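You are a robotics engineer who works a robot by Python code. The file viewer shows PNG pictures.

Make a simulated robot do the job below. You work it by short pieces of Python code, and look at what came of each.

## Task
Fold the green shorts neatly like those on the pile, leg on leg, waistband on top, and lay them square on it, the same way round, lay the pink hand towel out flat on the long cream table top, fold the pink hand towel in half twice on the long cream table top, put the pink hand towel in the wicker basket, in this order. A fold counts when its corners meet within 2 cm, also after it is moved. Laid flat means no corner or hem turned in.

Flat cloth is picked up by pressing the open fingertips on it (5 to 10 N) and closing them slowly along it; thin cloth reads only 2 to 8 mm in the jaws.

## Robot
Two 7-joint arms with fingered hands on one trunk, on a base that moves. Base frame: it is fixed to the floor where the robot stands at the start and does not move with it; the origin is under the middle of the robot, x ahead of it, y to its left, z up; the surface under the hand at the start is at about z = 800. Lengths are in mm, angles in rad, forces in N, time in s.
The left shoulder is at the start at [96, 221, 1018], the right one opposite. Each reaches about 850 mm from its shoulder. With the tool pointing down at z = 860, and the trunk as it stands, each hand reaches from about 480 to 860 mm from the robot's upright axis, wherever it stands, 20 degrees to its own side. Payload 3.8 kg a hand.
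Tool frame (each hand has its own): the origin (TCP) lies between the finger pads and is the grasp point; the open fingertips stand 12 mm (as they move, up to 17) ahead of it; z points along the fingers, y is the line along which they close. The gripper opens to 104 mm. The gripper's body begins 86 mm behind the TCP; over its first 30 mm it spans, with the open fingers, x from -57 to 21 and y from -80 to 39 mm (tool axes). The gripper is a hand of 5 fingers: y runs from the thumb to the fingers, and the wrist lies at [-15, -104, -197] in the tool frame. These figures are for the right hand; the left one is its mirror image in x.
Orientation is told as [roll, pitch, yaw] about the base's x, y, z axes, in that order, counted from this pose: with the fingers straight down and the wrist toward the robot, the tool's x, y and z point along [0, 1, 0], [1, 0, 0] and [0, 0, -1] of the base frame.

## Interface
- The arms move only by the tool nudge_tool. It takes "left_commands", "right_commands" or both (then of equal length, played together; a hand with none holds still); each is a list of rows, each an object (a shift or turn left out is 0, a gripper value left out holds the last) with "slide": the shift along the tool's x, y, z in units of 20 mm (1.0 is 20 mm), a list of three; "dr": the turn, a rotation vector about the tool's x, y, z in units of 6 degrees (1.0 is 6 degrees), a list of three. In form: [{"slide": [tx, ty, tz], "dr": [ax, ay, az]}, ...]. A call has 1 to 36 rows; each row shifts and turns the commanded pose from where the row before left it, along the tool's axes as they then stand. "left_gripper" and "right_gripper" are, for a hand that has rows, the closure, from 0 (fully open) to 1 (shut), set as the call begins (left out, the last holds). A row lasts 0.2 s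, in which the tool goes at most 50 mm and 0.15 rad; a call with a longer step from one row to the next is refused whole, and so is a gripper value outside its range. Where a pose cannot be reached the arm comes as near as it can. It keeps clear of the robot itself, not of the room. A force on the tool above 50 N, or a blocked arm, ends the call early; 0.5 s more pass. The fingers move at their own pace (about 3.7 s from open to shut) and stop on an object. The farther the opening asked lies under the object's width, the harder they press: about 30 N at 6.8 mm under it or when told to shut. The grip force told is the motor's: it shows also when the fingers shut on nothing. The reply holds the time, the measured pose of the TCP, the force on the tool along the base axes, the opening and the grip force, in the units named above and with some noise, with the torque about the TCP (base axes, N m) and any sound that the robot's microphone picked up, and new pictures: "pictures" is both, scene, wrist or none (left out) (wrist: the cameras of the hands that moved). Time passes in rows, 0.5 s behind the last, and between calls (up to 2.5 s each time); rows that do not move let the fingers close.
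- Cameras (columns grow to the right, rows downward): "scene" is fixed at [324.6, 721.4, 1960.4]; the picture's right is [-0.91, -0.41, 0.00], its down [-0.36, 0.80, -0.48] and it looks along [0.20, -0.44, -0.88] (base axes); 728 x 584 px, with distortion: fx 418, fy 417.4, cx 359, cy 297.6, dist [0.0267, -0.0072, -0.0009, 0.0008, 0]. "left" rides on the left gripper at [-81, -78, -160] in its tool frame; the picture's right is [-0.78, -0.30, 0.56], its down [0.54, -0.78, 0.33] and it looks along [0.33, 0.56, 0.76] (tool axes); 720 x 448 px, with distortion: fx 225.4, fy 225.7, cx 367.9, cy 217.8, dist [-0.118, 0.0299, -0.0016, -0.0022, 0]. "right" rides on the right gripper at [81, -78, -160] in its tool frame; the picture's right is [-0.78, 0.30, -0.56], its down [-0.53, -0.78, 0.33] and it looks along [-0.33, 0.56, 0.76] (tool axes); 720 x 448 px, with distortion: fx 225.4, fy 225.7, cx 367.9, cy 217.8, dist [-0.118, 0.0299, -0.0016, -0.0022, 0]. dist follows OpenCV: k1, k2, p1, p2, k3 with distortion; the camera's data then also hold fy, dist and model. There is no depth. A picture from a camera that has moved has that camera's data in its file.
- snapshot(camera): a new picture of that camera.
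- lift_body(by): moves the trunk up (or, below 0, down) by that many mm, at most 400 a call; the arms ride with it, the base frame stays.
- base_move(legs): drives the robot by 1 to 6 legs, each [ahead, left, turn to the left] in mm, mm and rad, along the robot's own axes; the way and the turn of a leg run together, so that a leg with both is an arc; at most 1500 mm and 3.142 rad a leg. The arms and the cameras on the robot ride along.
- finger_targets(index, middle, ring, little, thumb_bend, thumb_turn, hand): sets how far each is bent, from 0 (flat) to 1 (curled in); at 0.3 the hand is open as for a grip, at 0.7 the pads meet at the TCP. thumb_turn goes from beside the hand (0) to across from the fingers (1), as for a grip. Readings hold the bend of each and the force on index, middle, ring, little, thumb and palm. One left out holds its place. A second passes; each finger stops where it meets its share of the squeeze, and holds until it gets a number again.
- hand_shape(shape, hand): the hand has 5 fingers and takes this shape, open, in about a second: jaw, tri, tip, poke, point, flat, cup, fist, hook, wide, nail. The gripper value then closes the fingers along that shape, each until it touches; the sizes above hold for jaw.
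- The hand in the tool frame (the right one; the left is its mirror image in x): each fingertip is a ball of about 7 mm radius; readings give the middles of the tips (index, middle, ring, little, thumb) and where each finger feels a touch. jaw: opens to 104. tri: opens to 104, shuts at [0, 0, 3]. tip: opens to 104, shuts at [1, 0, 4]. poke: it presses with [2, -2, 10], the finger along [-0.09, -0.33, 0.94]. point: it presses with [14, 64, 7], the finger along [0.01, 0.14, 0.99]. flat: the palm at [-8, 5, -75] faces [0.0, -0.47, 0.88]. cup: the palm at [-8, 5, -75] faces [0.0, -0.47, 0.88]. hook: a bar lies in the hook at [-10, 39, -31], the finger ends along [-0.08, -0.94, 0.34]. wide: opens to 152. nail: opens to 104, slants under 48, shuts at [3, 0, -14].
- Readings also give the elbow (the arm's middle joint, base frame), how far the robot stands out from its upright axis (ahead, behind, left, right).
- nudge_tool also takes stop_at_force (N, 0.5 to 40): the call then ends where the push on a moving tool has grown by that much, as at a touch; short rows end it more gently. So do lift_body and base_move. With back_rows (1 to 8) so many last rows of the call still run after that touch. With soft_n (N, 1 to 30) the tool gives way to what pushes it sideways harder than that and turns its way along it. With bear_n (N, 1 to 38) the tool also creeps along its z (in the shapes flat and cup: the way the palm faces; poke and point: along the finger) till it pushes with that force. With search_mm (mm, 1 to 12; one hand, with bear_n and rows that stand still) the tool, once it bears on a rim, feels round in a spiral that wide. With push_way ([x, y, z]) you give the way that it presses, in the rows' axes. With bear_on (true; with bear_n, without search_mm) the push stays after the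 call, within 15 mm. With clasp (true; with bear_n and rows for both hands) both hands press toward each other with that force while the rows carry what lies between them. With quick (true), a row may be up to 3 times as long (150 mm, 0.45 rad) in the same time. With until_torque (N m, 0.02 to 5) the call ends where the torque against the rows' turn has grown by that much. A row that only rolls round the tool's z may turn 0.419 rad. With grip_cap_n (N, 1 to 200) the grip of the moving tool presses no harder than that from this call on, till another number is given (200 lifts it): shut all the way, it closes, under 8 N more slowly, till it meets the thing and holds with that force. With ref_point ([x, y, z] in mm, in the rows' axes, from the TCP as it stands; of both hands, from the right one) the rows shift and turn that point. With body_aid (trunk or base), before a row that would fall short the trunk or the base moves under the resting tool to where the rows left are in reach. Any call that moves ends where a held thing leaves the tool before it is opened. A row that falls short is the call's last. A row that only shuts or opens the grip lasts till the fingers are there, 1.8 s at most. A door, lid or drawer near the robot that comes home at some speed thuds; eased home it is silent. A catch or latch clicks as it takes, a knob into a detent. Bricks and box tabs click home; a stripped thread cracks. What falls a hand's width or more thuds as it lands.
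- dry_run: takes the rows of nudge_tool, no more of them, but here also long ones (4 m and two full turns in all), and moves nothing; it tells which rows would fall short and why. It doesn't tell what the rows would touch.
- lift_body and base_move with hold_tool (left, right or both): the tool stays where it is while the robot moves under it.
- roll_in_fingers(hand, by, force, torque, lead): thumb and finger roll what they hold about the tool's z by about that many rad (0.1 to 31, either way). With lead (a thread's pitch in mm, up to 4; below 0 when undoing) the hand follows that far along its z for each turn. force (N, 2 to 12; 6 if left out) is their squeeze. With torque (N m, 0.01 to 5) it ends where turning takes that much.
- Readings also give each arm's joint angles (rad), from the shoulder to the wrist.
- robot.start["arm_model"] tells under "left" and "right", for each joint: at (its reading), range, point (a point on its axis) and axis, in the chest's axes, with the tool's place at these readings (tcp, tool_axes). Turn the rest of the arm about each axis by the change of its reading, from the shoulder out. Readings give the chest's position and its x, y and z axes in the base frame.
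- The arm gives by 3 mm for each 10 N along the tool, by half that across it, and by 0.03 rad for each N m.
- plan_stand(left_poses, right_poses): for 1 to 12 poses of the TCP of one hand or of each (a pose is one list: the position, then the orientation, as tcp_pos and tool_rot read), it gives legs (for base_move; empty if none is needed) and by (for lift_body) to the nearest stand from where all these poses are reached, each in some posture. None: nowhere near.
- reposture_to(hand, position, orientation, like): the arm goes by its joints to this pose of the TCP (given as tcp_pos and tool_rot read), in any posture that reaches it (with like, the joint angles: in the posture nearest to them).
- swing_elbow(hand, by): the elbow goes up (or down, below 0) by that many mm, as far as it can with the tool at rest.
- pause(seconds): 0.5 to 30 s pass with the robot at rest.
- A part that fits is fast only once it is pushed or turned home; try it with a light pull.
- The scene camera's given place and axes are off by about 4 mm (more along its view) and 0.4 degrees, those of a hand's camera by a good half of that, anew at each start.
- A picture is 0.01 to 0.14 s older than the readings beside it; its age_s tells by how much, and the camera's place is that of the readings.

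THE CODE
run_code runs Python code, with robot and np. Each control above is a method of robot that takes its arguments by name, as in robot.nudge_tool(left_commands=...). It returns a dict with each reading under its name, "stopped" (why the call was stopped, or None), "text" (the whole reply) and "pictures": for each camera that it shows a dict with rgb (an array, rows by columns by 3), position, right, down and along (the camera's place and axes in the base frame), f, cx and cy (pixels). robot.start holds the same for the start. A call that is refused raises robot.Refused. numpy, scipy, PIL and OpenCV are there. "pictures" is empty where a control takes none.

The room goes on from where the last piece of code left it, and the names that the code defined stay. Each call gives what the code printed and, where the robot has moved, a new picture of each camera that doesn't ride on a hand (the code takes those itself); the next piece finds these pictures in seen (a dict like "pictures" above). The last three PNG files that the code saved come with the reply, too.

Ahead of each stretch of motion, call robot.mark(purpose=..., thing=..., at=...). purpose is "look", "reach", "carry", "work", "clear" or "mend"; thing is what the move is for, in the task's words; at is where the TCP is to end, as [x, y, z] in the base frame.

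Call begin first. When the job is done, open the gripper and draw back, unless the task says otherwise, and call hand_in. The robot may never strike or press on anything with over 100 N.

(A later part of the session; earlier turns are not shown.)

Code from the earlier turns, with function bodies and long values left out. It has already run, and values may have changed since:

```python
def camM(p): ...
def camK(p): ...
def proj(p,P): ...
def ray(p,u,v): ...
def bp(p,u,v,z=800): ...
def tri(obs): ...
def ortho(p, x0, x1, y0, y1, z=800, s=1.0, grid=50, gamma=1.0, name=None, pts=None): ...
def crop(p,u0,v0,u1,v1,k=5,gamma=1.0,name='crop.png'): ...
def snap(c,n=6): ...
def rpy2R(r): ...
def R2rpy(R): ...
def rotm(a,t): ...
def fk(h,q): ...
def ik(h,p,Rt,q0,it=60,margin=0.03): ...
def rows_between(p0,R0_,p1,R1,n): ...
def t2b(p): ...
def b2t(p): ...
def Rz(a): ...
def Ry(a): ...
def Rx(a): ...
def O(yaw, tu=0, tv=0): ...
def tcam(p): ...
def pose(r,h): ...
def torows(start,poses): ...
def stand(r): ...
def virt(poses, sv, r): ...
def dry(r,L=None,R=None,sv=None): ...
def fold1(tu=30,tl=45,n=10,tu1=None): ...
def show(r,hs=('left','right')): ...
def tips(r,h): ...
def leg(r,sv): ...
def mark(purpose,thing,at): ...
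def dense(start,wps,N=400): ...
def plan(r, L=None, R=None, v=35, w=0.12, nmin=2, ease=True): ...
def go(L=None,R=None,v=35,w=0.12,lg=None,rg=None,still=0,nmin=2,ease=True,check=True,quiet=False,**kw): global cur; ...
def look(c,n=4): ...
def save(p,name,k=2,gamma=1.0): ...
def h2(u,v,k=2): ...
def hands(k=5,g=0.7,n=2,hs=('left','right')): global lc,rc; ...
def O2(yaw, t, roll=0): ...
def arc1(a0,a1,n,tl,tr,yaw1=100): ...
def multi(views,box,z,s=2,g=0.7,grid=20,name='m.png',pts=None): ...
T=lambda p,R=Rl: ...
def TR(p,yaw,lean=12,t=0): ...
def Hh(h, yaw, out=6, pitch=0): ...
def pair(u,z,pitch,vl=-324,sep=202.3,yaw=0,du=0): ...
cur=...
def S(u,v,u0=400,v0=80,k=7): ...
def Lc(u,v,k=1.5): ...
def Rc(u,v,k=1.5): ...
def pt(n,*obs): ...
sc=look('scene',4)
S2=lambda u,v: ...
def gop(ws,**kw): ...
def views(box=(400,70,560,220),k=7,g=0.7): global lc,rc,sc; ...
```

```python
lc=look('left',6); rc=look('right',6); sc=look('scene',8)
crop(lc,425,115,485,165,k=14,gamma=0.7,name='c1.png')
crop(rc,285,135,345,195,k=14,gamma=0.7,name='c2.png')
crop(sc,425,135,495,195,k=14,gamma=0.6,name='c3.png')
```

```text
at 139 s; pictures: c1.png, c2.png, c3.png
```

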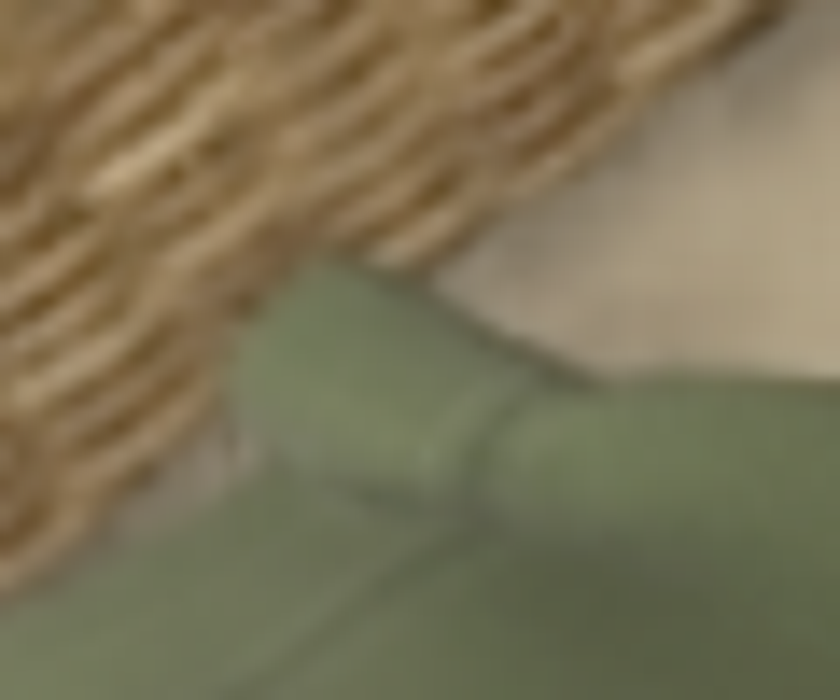

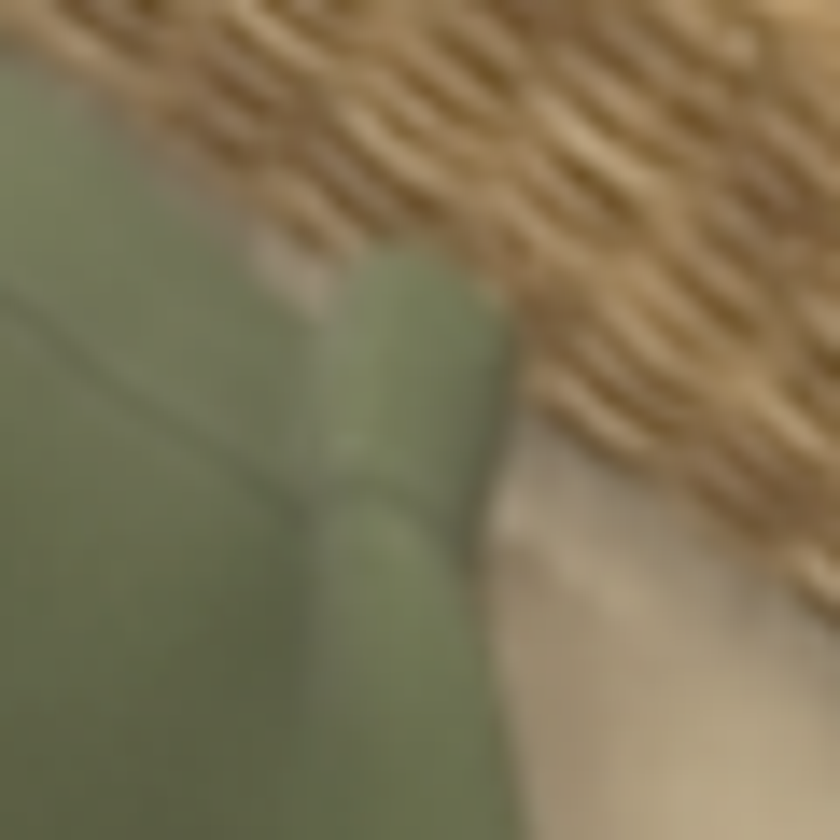

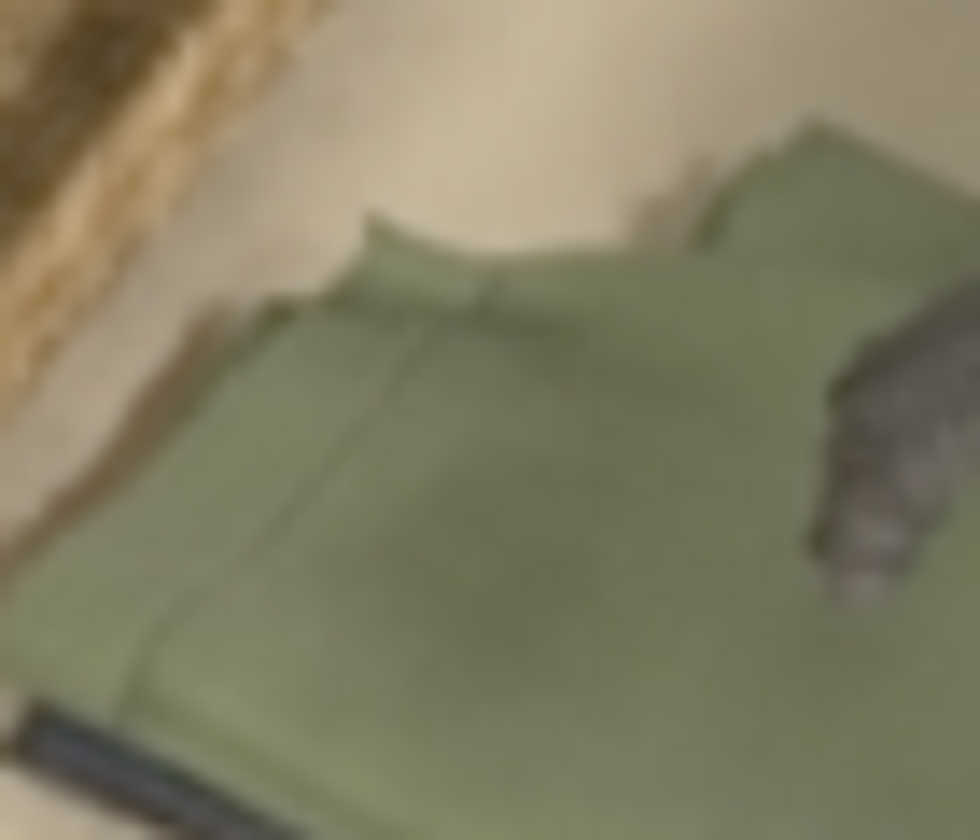

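```python
C=lambda p,u0,v0,k: (lambda u,v:(p,u0+(u+.5)/k-.5,v0+(v+.5)/k-.5))
a=C(lc,425,115,14); b=C(rc,285,135,14); c=C(sc,425,135,14)
pt('upper far corner',a(315,258),b(480,280),c(370,212))
pt('upper far corner LR',a(315,258),b(480,280))
pt('seam base',a(470,520),b(305,515),c(430,325))
pt('seam top',a(520,385),b(400,485),c(490,275))
for z in (830,840,850): print(z,bp(*b(515,320),z).round(0),bp(*b(470,565),z).round(0),bp(*c(275,308),z).round(0))
multi([lc,rc,sc],(480,660,-560,-380),845,s=2.8,g=0.6)
```

```text
upper far corner [ 585.9 -453.3  872.6] [5.1 4.1 1.5]
upper far corner LR [ 532.4 -449.   912.3] [0.5 0.5]
seam base [ 562.2 -451.6  847.4] [4.3 3.5 1.4]
seam top [ 552.6 -458.8  866.3] [6.4 4.5 3.6]
830 [ 643. -457.  830.] [ 594. -469.  830.] [ 605. -452.  830.]
840 [ 630. -456.  840.] [ 582. -468.  840.] [ 602. -441.  840.]
850 [ 616. -456.  850.] [ 570. -467.  850.] [ 598. -431.  850.]
at 139 s; pictures: m.png
```

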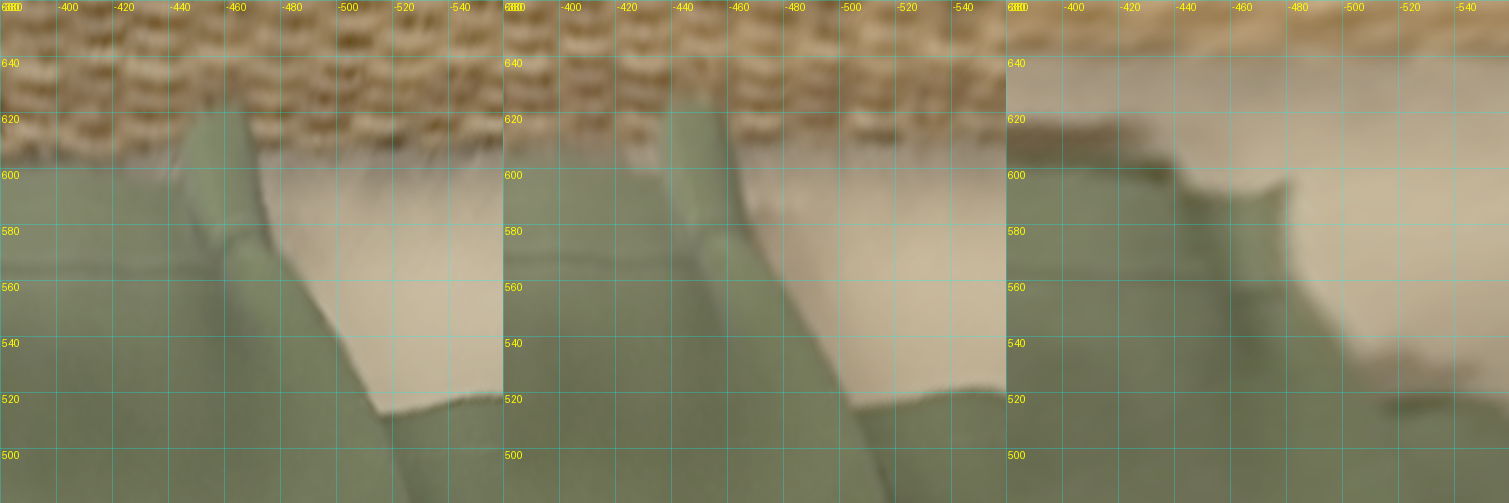

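```python
mark('mend','green shorts',[573,-466,850])
Rr=Hh('right',8,0,10)
go(R=[([520,-430,925],Rr),([570,-405,880],Rr),([572,-410,863],Rr),([574,-462,861],Rr)],v=22,rg=0.88,quiet=True)
show(cur,['right']); print(tips(cur,'right').round(0))
rc=look('right',2); crop(rc,280,170,440,350,k=5,gamma=0.7,name='c1.png')
go(R=[([574,-464,838],Rr)],v=4,ease=False,stop_at_force=5)
print(tips(cur,'right').round(0))
rc=look('right',2); crop(rc,280,170,440,350,k=5,gamma=0.7,name='c2.png')
```

```text
t 142.9 stopped None stand [-199.1 -437.3    1.4] chest z 1030.7
  right p [ 573.7 -463.   861.3] z [ 0.18  0.02 -0.98] y [0.97 0.14 0.18] F [-0.   0.9  0. ] w 10.1 g 0.1 ff [0.0, 0.0, 0.0, 0.1, 0.1, 0.0] elb [ 190. -707.  996.]
  > right joints allow a turn about the tool's z of: [1.047, -1.047]
[[ 586. -455.  860.]
 [ 589. -472.  859.]
 [ 591. -488.  864.]
 [ 593. -503.  876.]
 [ 561. -465.  856.]]
t 144.5 stopped None stand [-199.1 -437.3    1.4] chest z 1030.8
  right p [ 572.9 -463.9  840.5] z [ 0.17  0.03 -0.99] y [0.98 0.14 0.17] F [-0.5  1.2  4. ] w 12.1 g 0.0 ff [0.0, 0.1, 0.0, 0.0, 0.0, 0.1] elb [ 188. -709.  986.]
  > right joints allow a turn about the tool's z of: [1.047, -1.047]
[[ 585. -456.  839.]
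 [ 588. -473.  838.]
 [ 591. -489.  842.]
 [ 592. -504.  855.]
 [ 561. -466.  835.]]
at 144 s; pictures: scene, c1.png, c2.png
```

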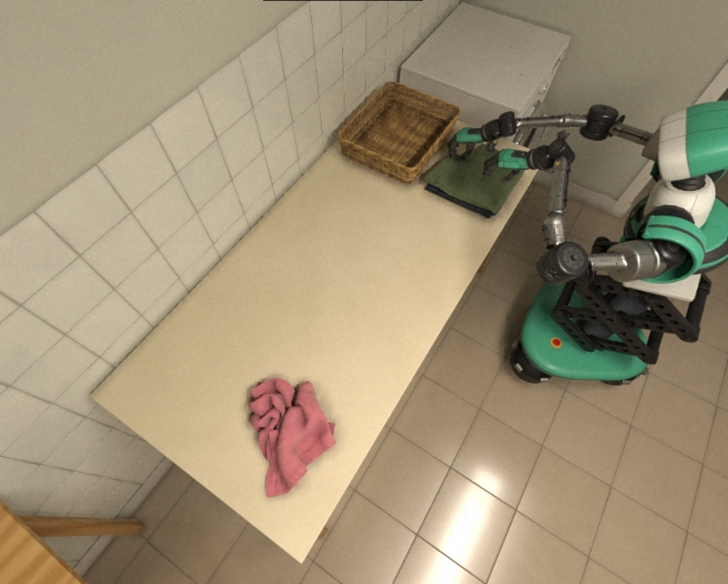

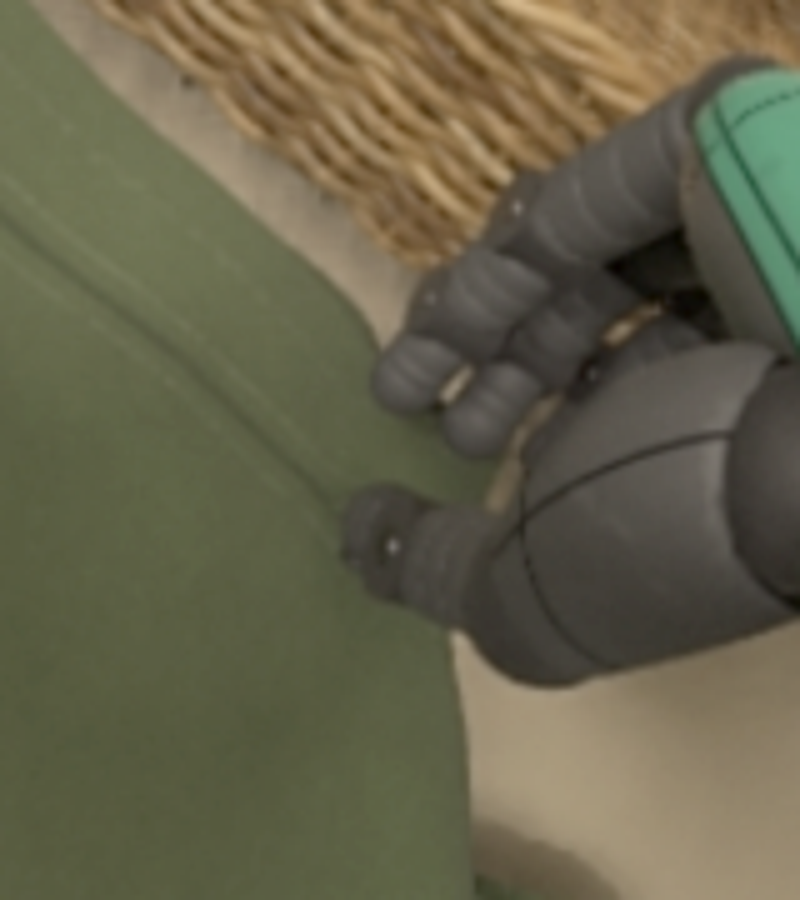

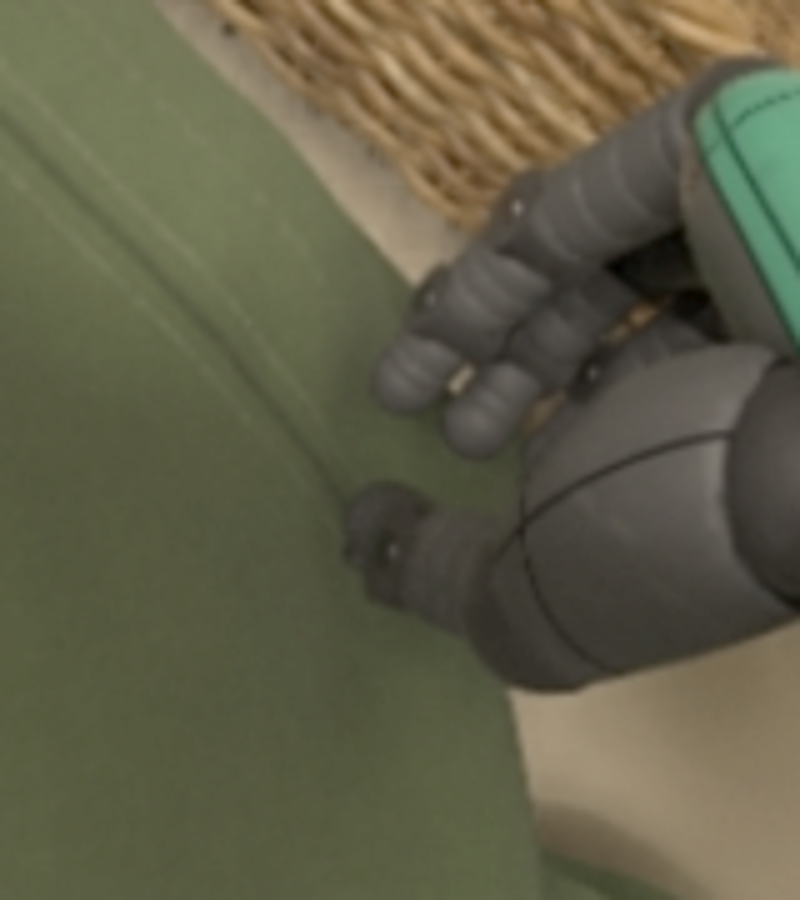

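```python
mark('clear','green shorts',[470,-590,960])
go(R=[([570,-466,880],Rr),([470,-590,960],Hh('right',0,0,10))],v=25,rg=0.5)
views((400,100,560,250))
ortho(sc,280,700,-680,-220,z=835,s=2.4,grid=20,gamma=0.6,name='c1.png')
rc=look('right',5); crop(rc,230,110,400,290,k=6,gamma=0.65,name='r.png')
```

```text
t 147.0 stopped None stand [-199.1 -437.3    1.4] chest z 1030.4
  right p [ 469.4 -589.9  958. ] z [ 0.17 -0.   -0.98] y [ 0.98 -0.    0.17] F [0.1 0.4 0.1] w 52.3 g 0.2 ff [0.0, 0.0, 0.0, 0.0, 0.0, 0.0] elb [ 130. -840. 1023.]
  > right joints allow a turn about the tool's z of: [2.094, -2.094]
at 147 s; pictures: scene, l.png, c1.png, r.png
```

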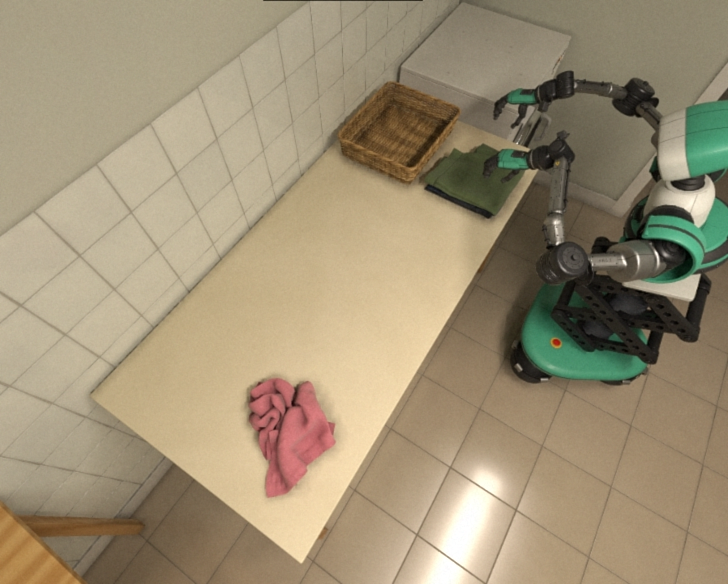

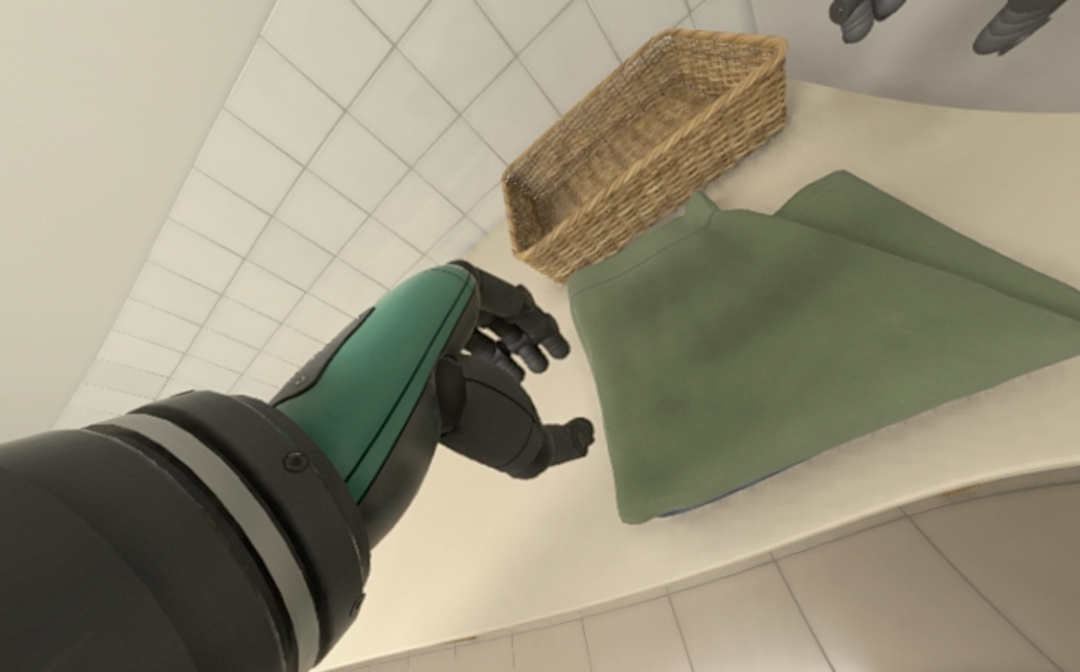

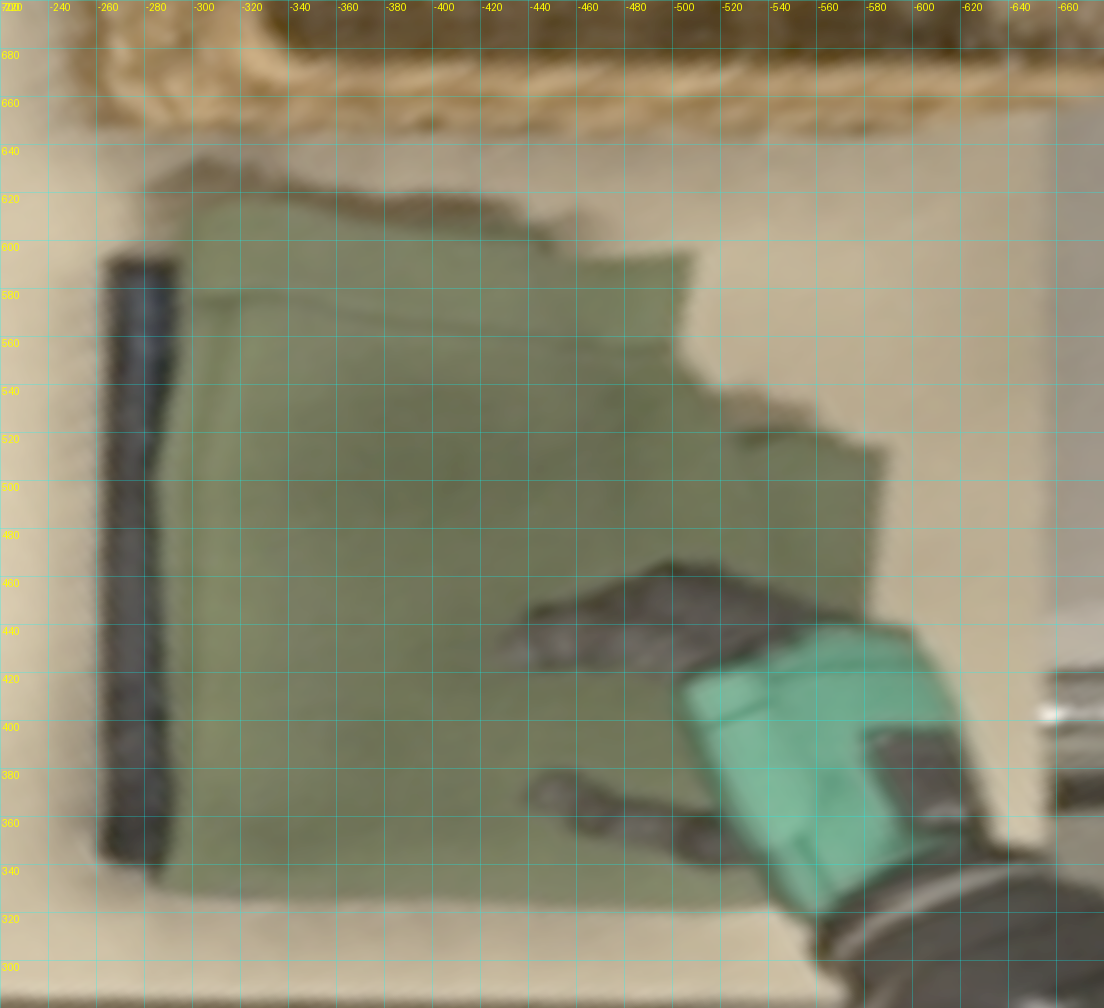

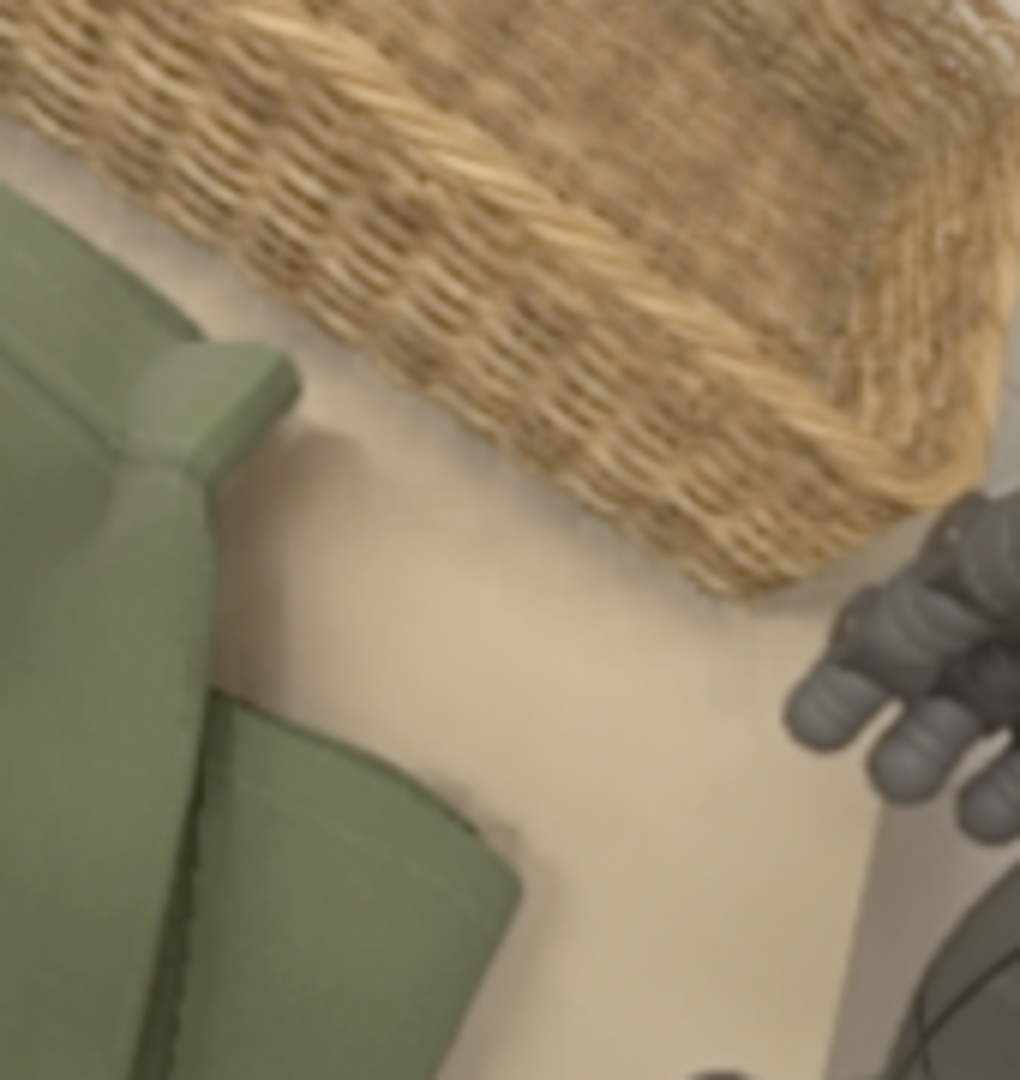

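```python
lc=look('left',5); sc=look('scene',8); rc=look('right',8)
b=C(rc,230,110,6)
crop(rc,240,155,295,210,k=16,gamma=0.55,name='c1.png')
print(rc['position'])
for z in (835,845,855,865): print(z,bp(*b(282,352),z).round(0),bp(*b(302,388),z).round(0),bp(*b(215,492),z).round(0),bp(sc,*proj(sc,[596,-510,835]),z).round(0))
pt('upper',b(282,352),Lc(699,192),(sc,*proj(sc,[596,-510,835])))
ortho(sc,440,840,500,880,z=815,s=3,grid=20,gamma=1.0,name='c2.png')
```

```text
[ 363.93729958 -508.7420977  1100.7       ]
835 [ 617. -474.  835.] [ 611. -484.  835.] [ 569. -483.  835.] [ 596. -510.  835.]
845 [ 608. -476.  845.] [ 601. -485.  845.] [ 561. -484.  845.] [ 593. -499.  845.]
855 [ 598. -477.  855.] [ 592. -486.  855.] [ 553. -485.  855.] [ 589. -487.  855.]
865 [ 589. -478.  865.] [ 583. -486.  865.] [ 545. -486.  865.] [ 586. -476.  865.]
upper [ 587.1 -482.1  861.7] [5.1 5.7 1.4]
at 147 s; pictures: c1.png, c2.png
```

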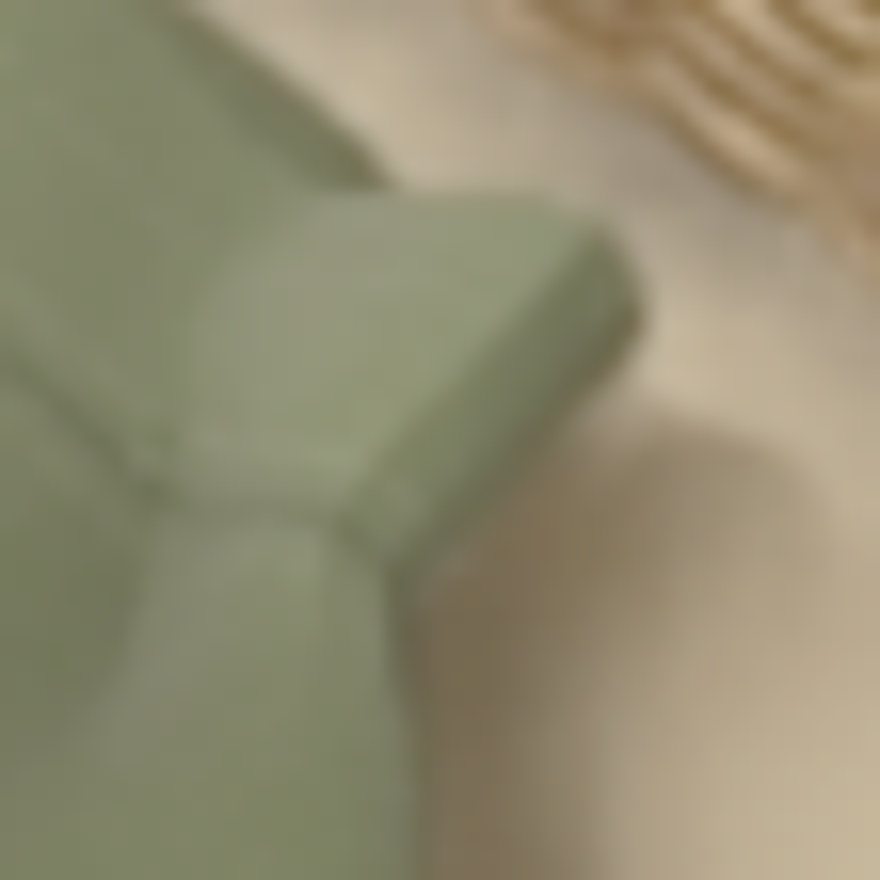

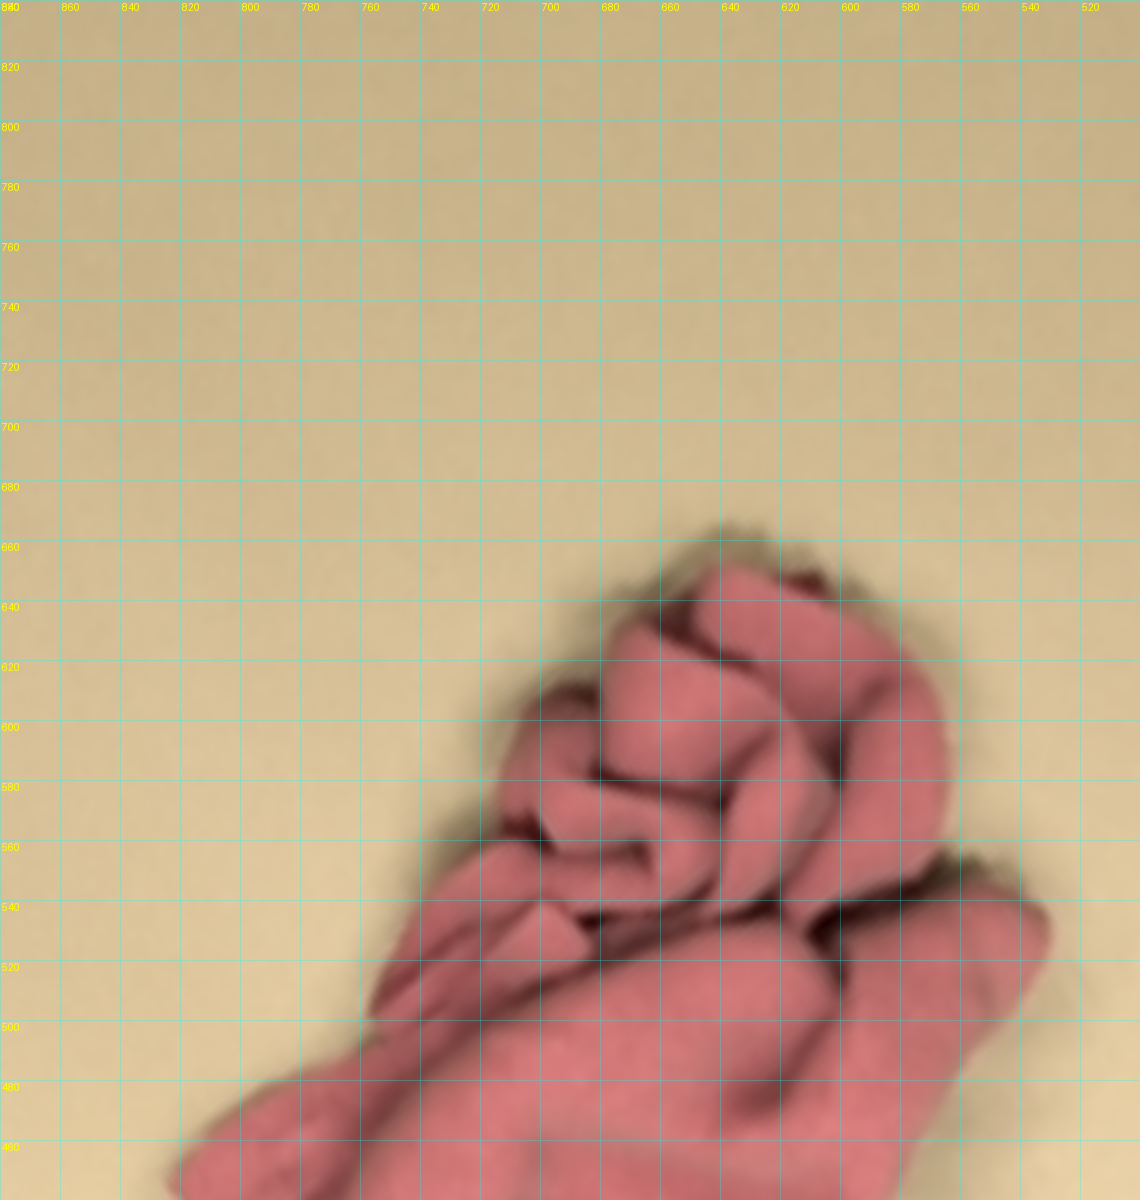

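```python
mark('mend','green shorts',[584,-385,846])
Rl=Hh('left',-5,0,7)
go(L=[([520,-385,925],Rl),([578,-405,885],Rl),([579,-405,862],Rl)],v=22,lg=0.88,quiet=True)
go(L=[([579,-405,836],Rl)],v=2,ease=False,stop_at_force=2.0)
p,R=pose(cur,'left')
rc=look('right',3); crop(rc,180,110,330,240,k=7,gamma=0.6,name='c1.png')
go(L=[(p+[5,19,-0.5],R)],v=3,ease=False)
rc=look('right',3); crop(rc,180,110,330,240,k=7,gamma=0.6,name='c2.png')
```

```text
t 152.8 stopped stopped in row 10 (left hand): the force on the tool changed by as much as was asked; the commanded pose now lies on the row's line, as far along as the tool got stand [-199.1 -437.3    1.4] chest z 1031.2
  left p [ 578.4 -404.7  846.8] z [ 0.12 -0.01 -0.99] y [ 0.99 -0.08  0.12] F [-0.2  0.3  0.5] w 10.9 g 0.1 ff [0.0, 0.1, 0.1, 0.1, 0.0, 0.1] elb [ 184. -189. 1017.]
  > left joints allow a turn about the tool's z of: [0.698, -0.698]
  > stopped in row 10 (left hand): the force on the tool changed by as much as was asked; the commanded pose now lies on the row's line, as far along as the tool got
t 154.6 stopped None stand [-199.1 -437.3    1.4] chest z 1031.2
  left p [ 583.6 -385.8  846. ] z [ 0.12 -0.01 -0.99] y [ 0.99 -0.09  0.12] F [0.3 0.  0. ] w 7.8 g 1.8 ff [0.0, 0.0, 0.0, 0.1, 0.0, 0.1] elb [ 182. -178. 1015.]
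  > left joints allow a turn about the tool's z of: [0.698, -0.698]
at 155 s; pictures: scene, c1.png, c2.png
```

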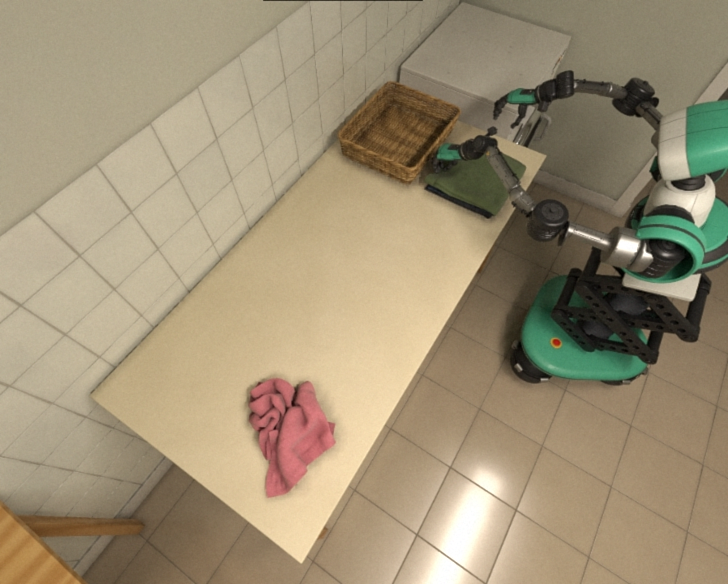

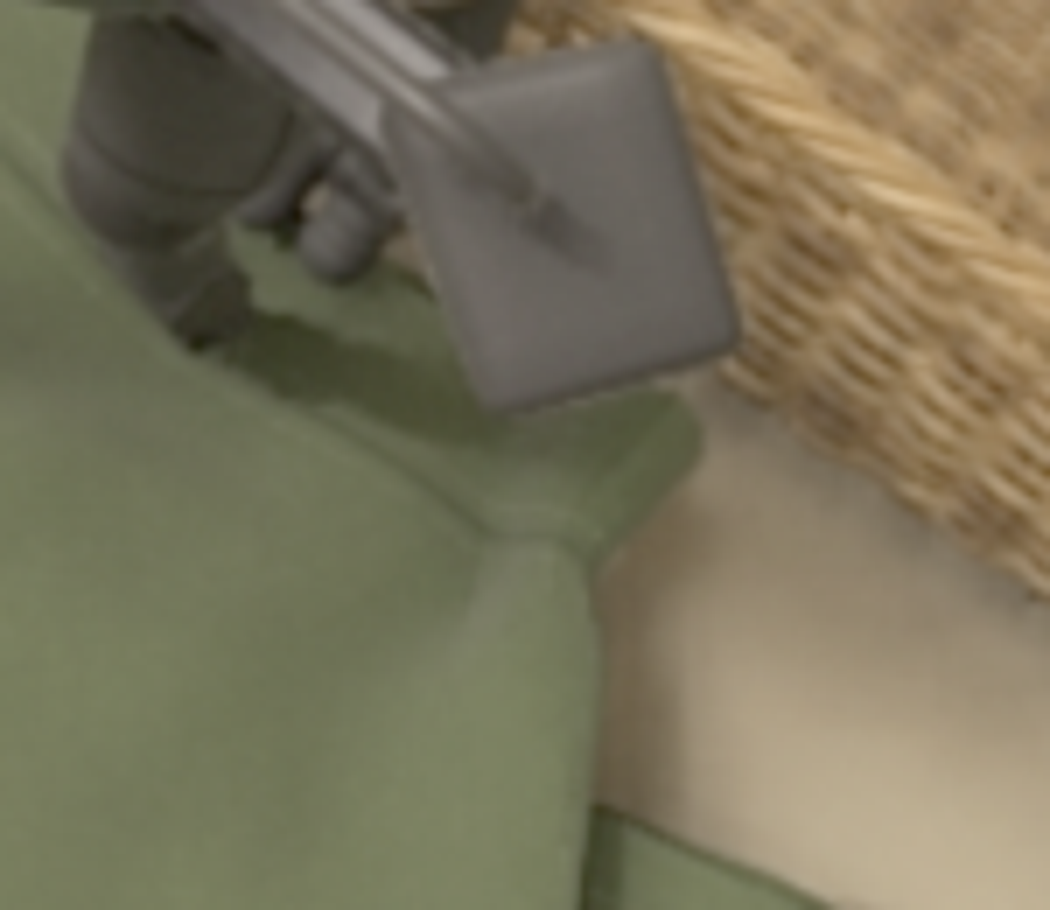

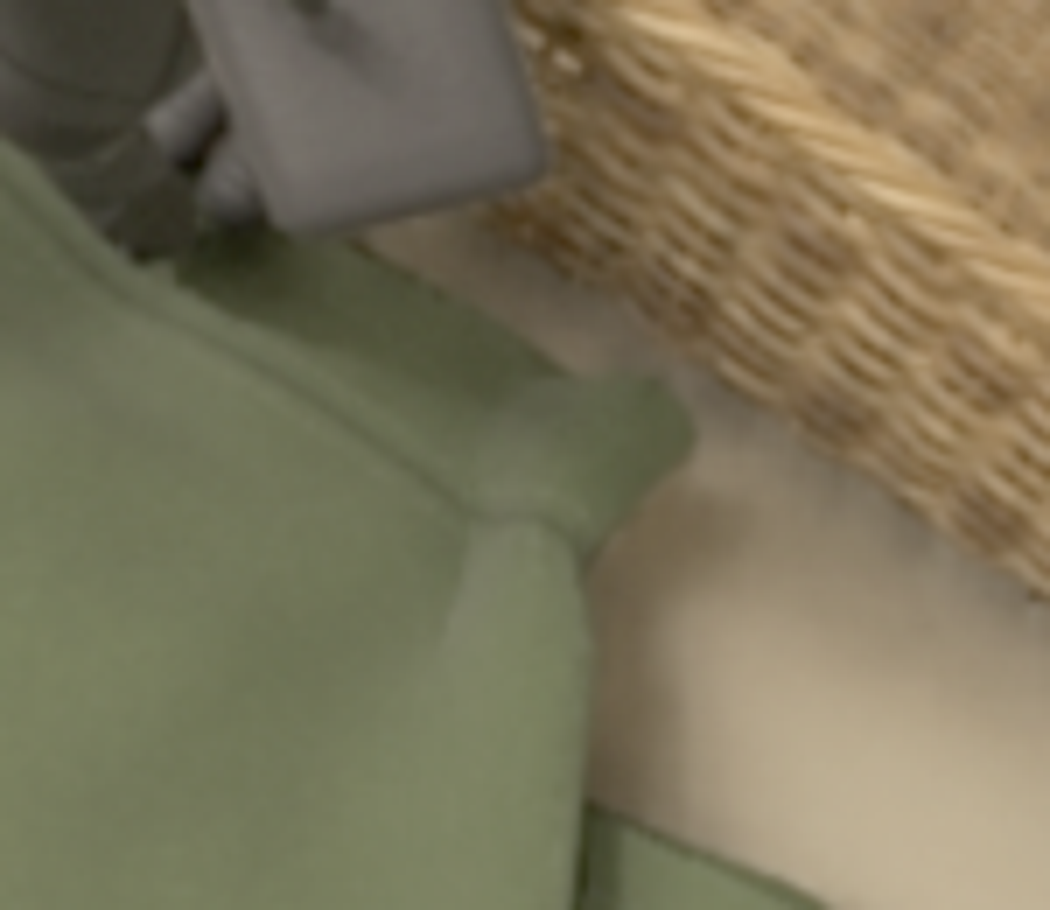

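```python
lc=look('left',3); ortho(lc,500,660,-520,-280,z=842,s=5,grid=20,gamma=0.55,name='c0.png')
p,R=pose(cur,'left')
go(L=[(p+[0,1,-4],R),(p+[2,13,-4],R)],v=2.5,ease=False)
lc=look('left',3); ortho(lc,500,660,-520,-280,z=842,s=5,grid=20,gamma=0.55,name='c1.png')
rc=look('right',3); crop(rc,180,110,330,240,k=7,gamma=0.6,name='c2.png')
```

```text
t 156.4 stopped None stand [-199.1 -437.3    1.4] chest z 1031.2
  left p [ 585.6 -373.7  842.8] z [ 0.12 -0.01 -0.99] y [ 0.99 -0.09  0.12] F [ 0.  -1.   0.9] w 3.5 g 0.5 ff [0.0, 0.0, 0.0, 0.0, 0.1, 0.1] elb [ 181. -172. 1013.]
  > left joints allow a turn about the tool's z of: [0.698, -0.698]
at 156 s; pictures: scene, c0.png, c1.png, c2.png
```

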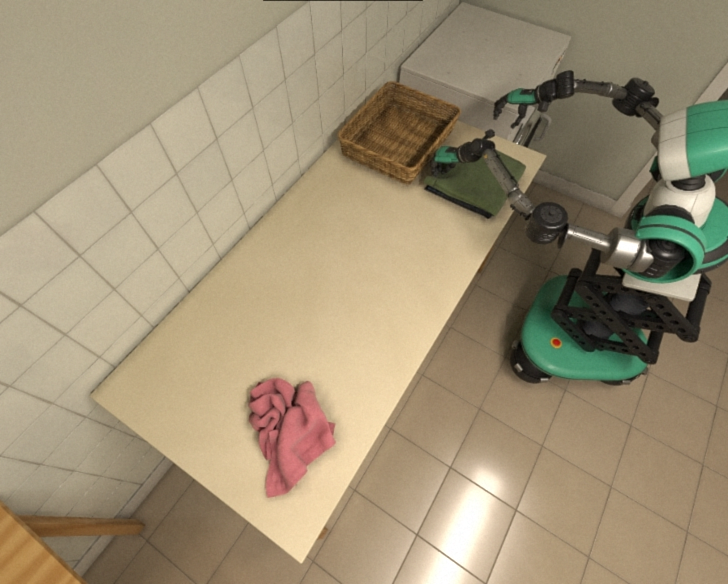

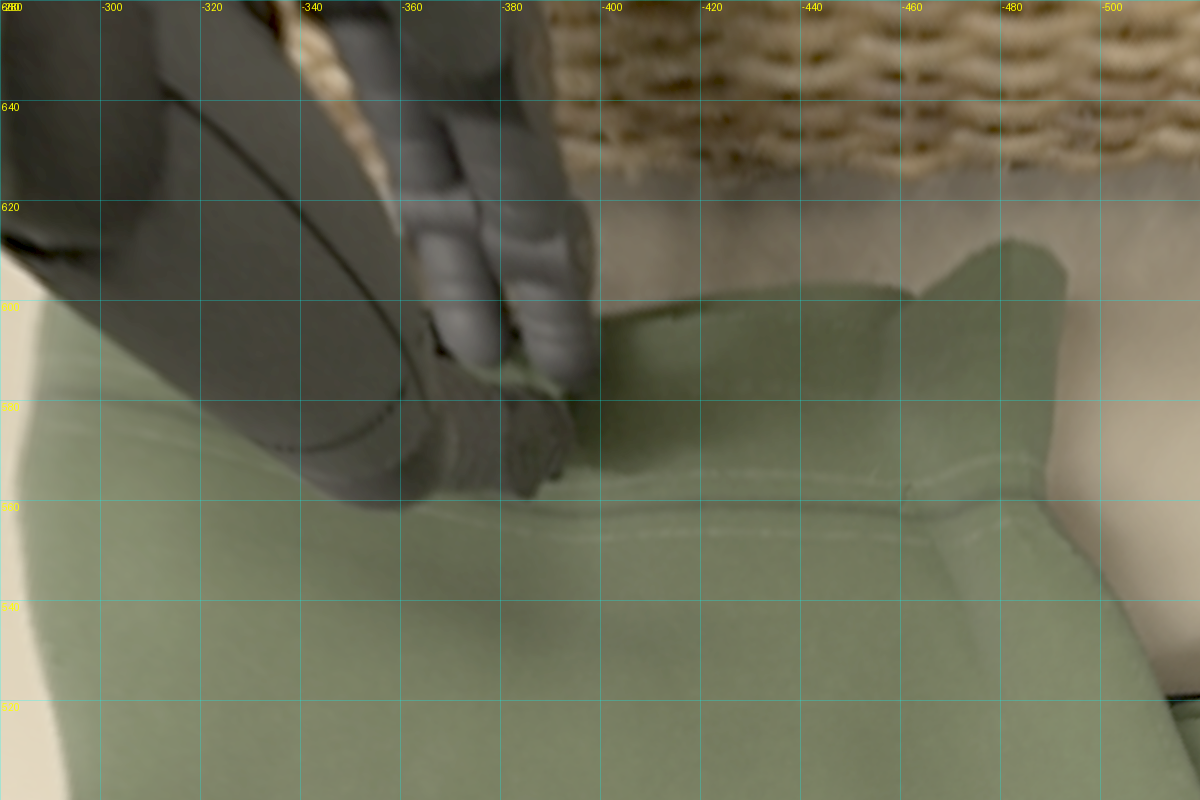

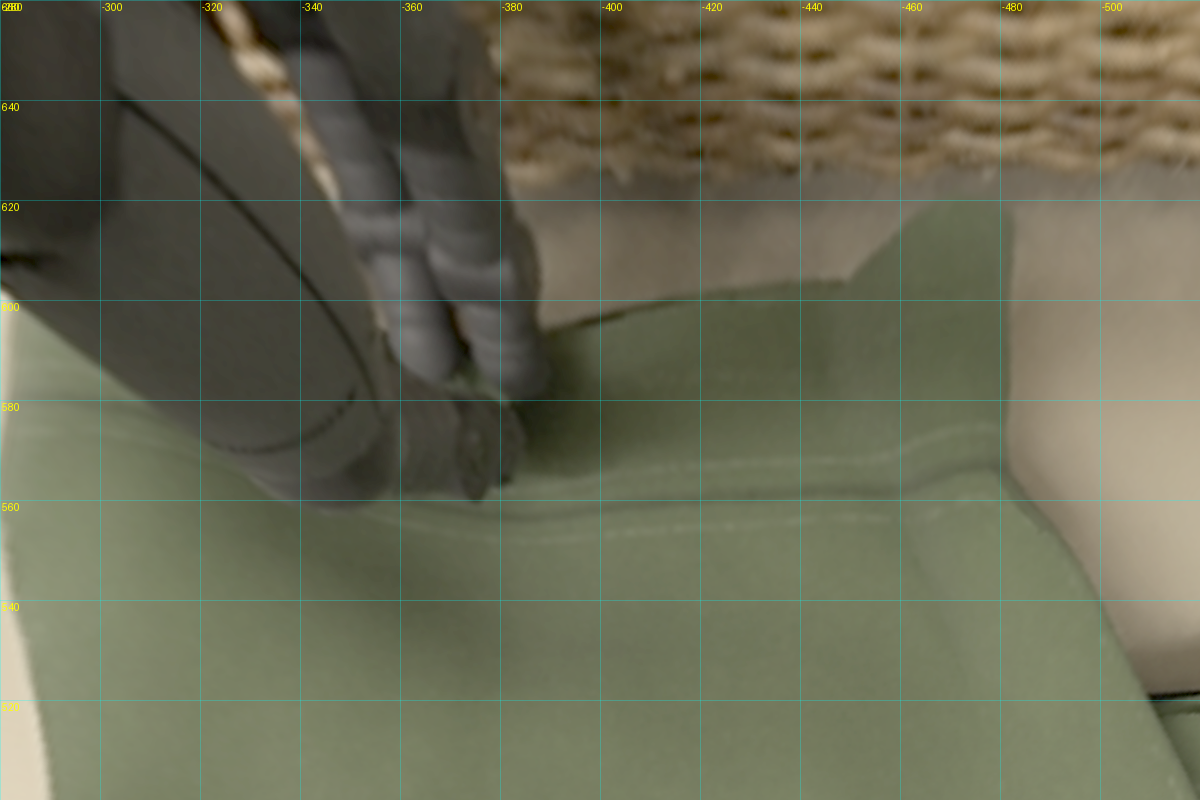

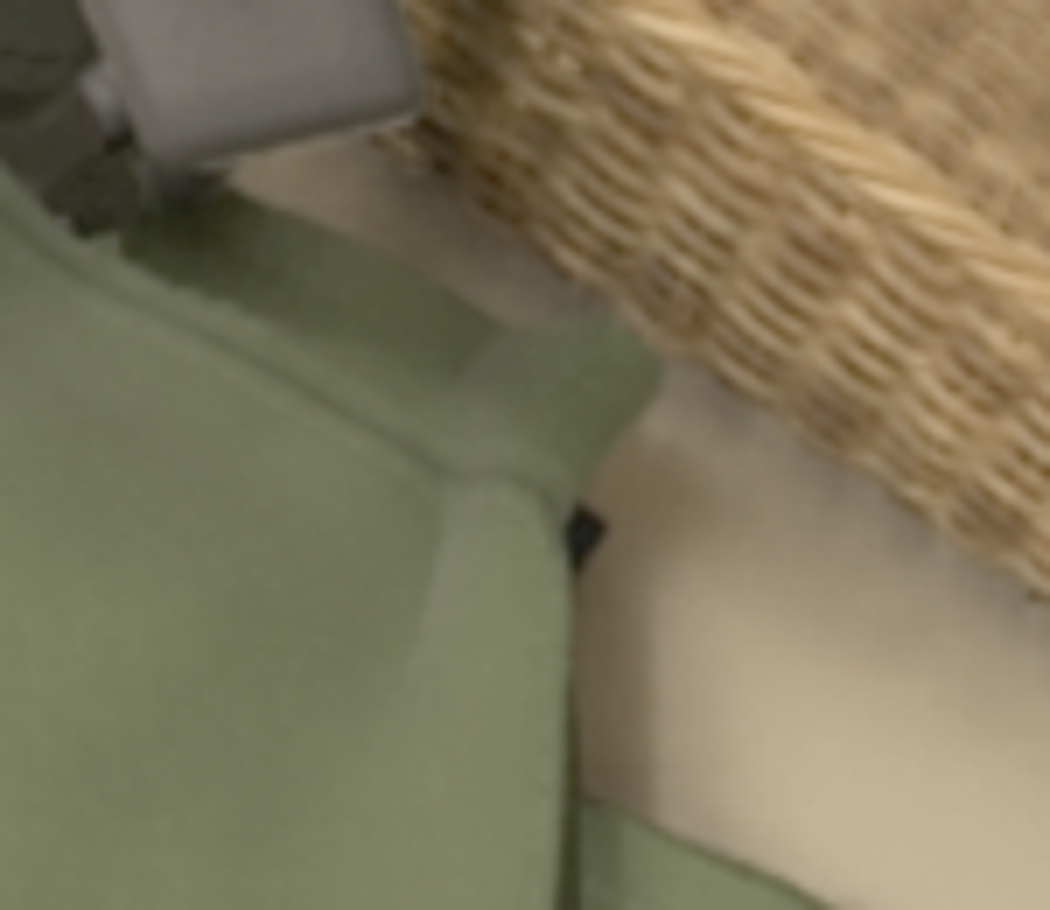

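```python
mark('clear','green shorts',[470,-300,965])
p,R=pose(cur,'left')
go(L=[(p+[0,0,7],R)],nmin=4,ease=False,lg=0.55,quiet=True)
go(L=[(p+[-10,0,45],R),([450,-290,975],Hh('left',0,0,10))],v=25)
lc=look('left',4); rc=look('right',6); sc=look('scene',8)
save(lc,'l.png',1.5,0.65)
ortho(sc,280,700,-680,-220,z=835,s=2.4,grid=20,gamma=0.6,name='c1.png')
crop(rc,180,110,330,290,k=6,gamma=0.55,name='c2.png')
```

```text
t 160.2 stopped None stand [-199.1 -437.3    1.4] chest z 1030.6
  left p [ 449.5 -290.5  975. ] z [ 0.17  0.   -0.99] y [0.99 0.   0.17] F [0.4 0.2 0. ] w 47.6 g 0.2 ff [0.0, 0.1, 0.0, 0.1, 0.0, 0.0] elb [ 114.  -29. 1062.]
  > left joints allow a turn about the tool's z of: [2.094, -2.094]
at 160 s; pictures: scene, l.png, c1.png, c2.png
```

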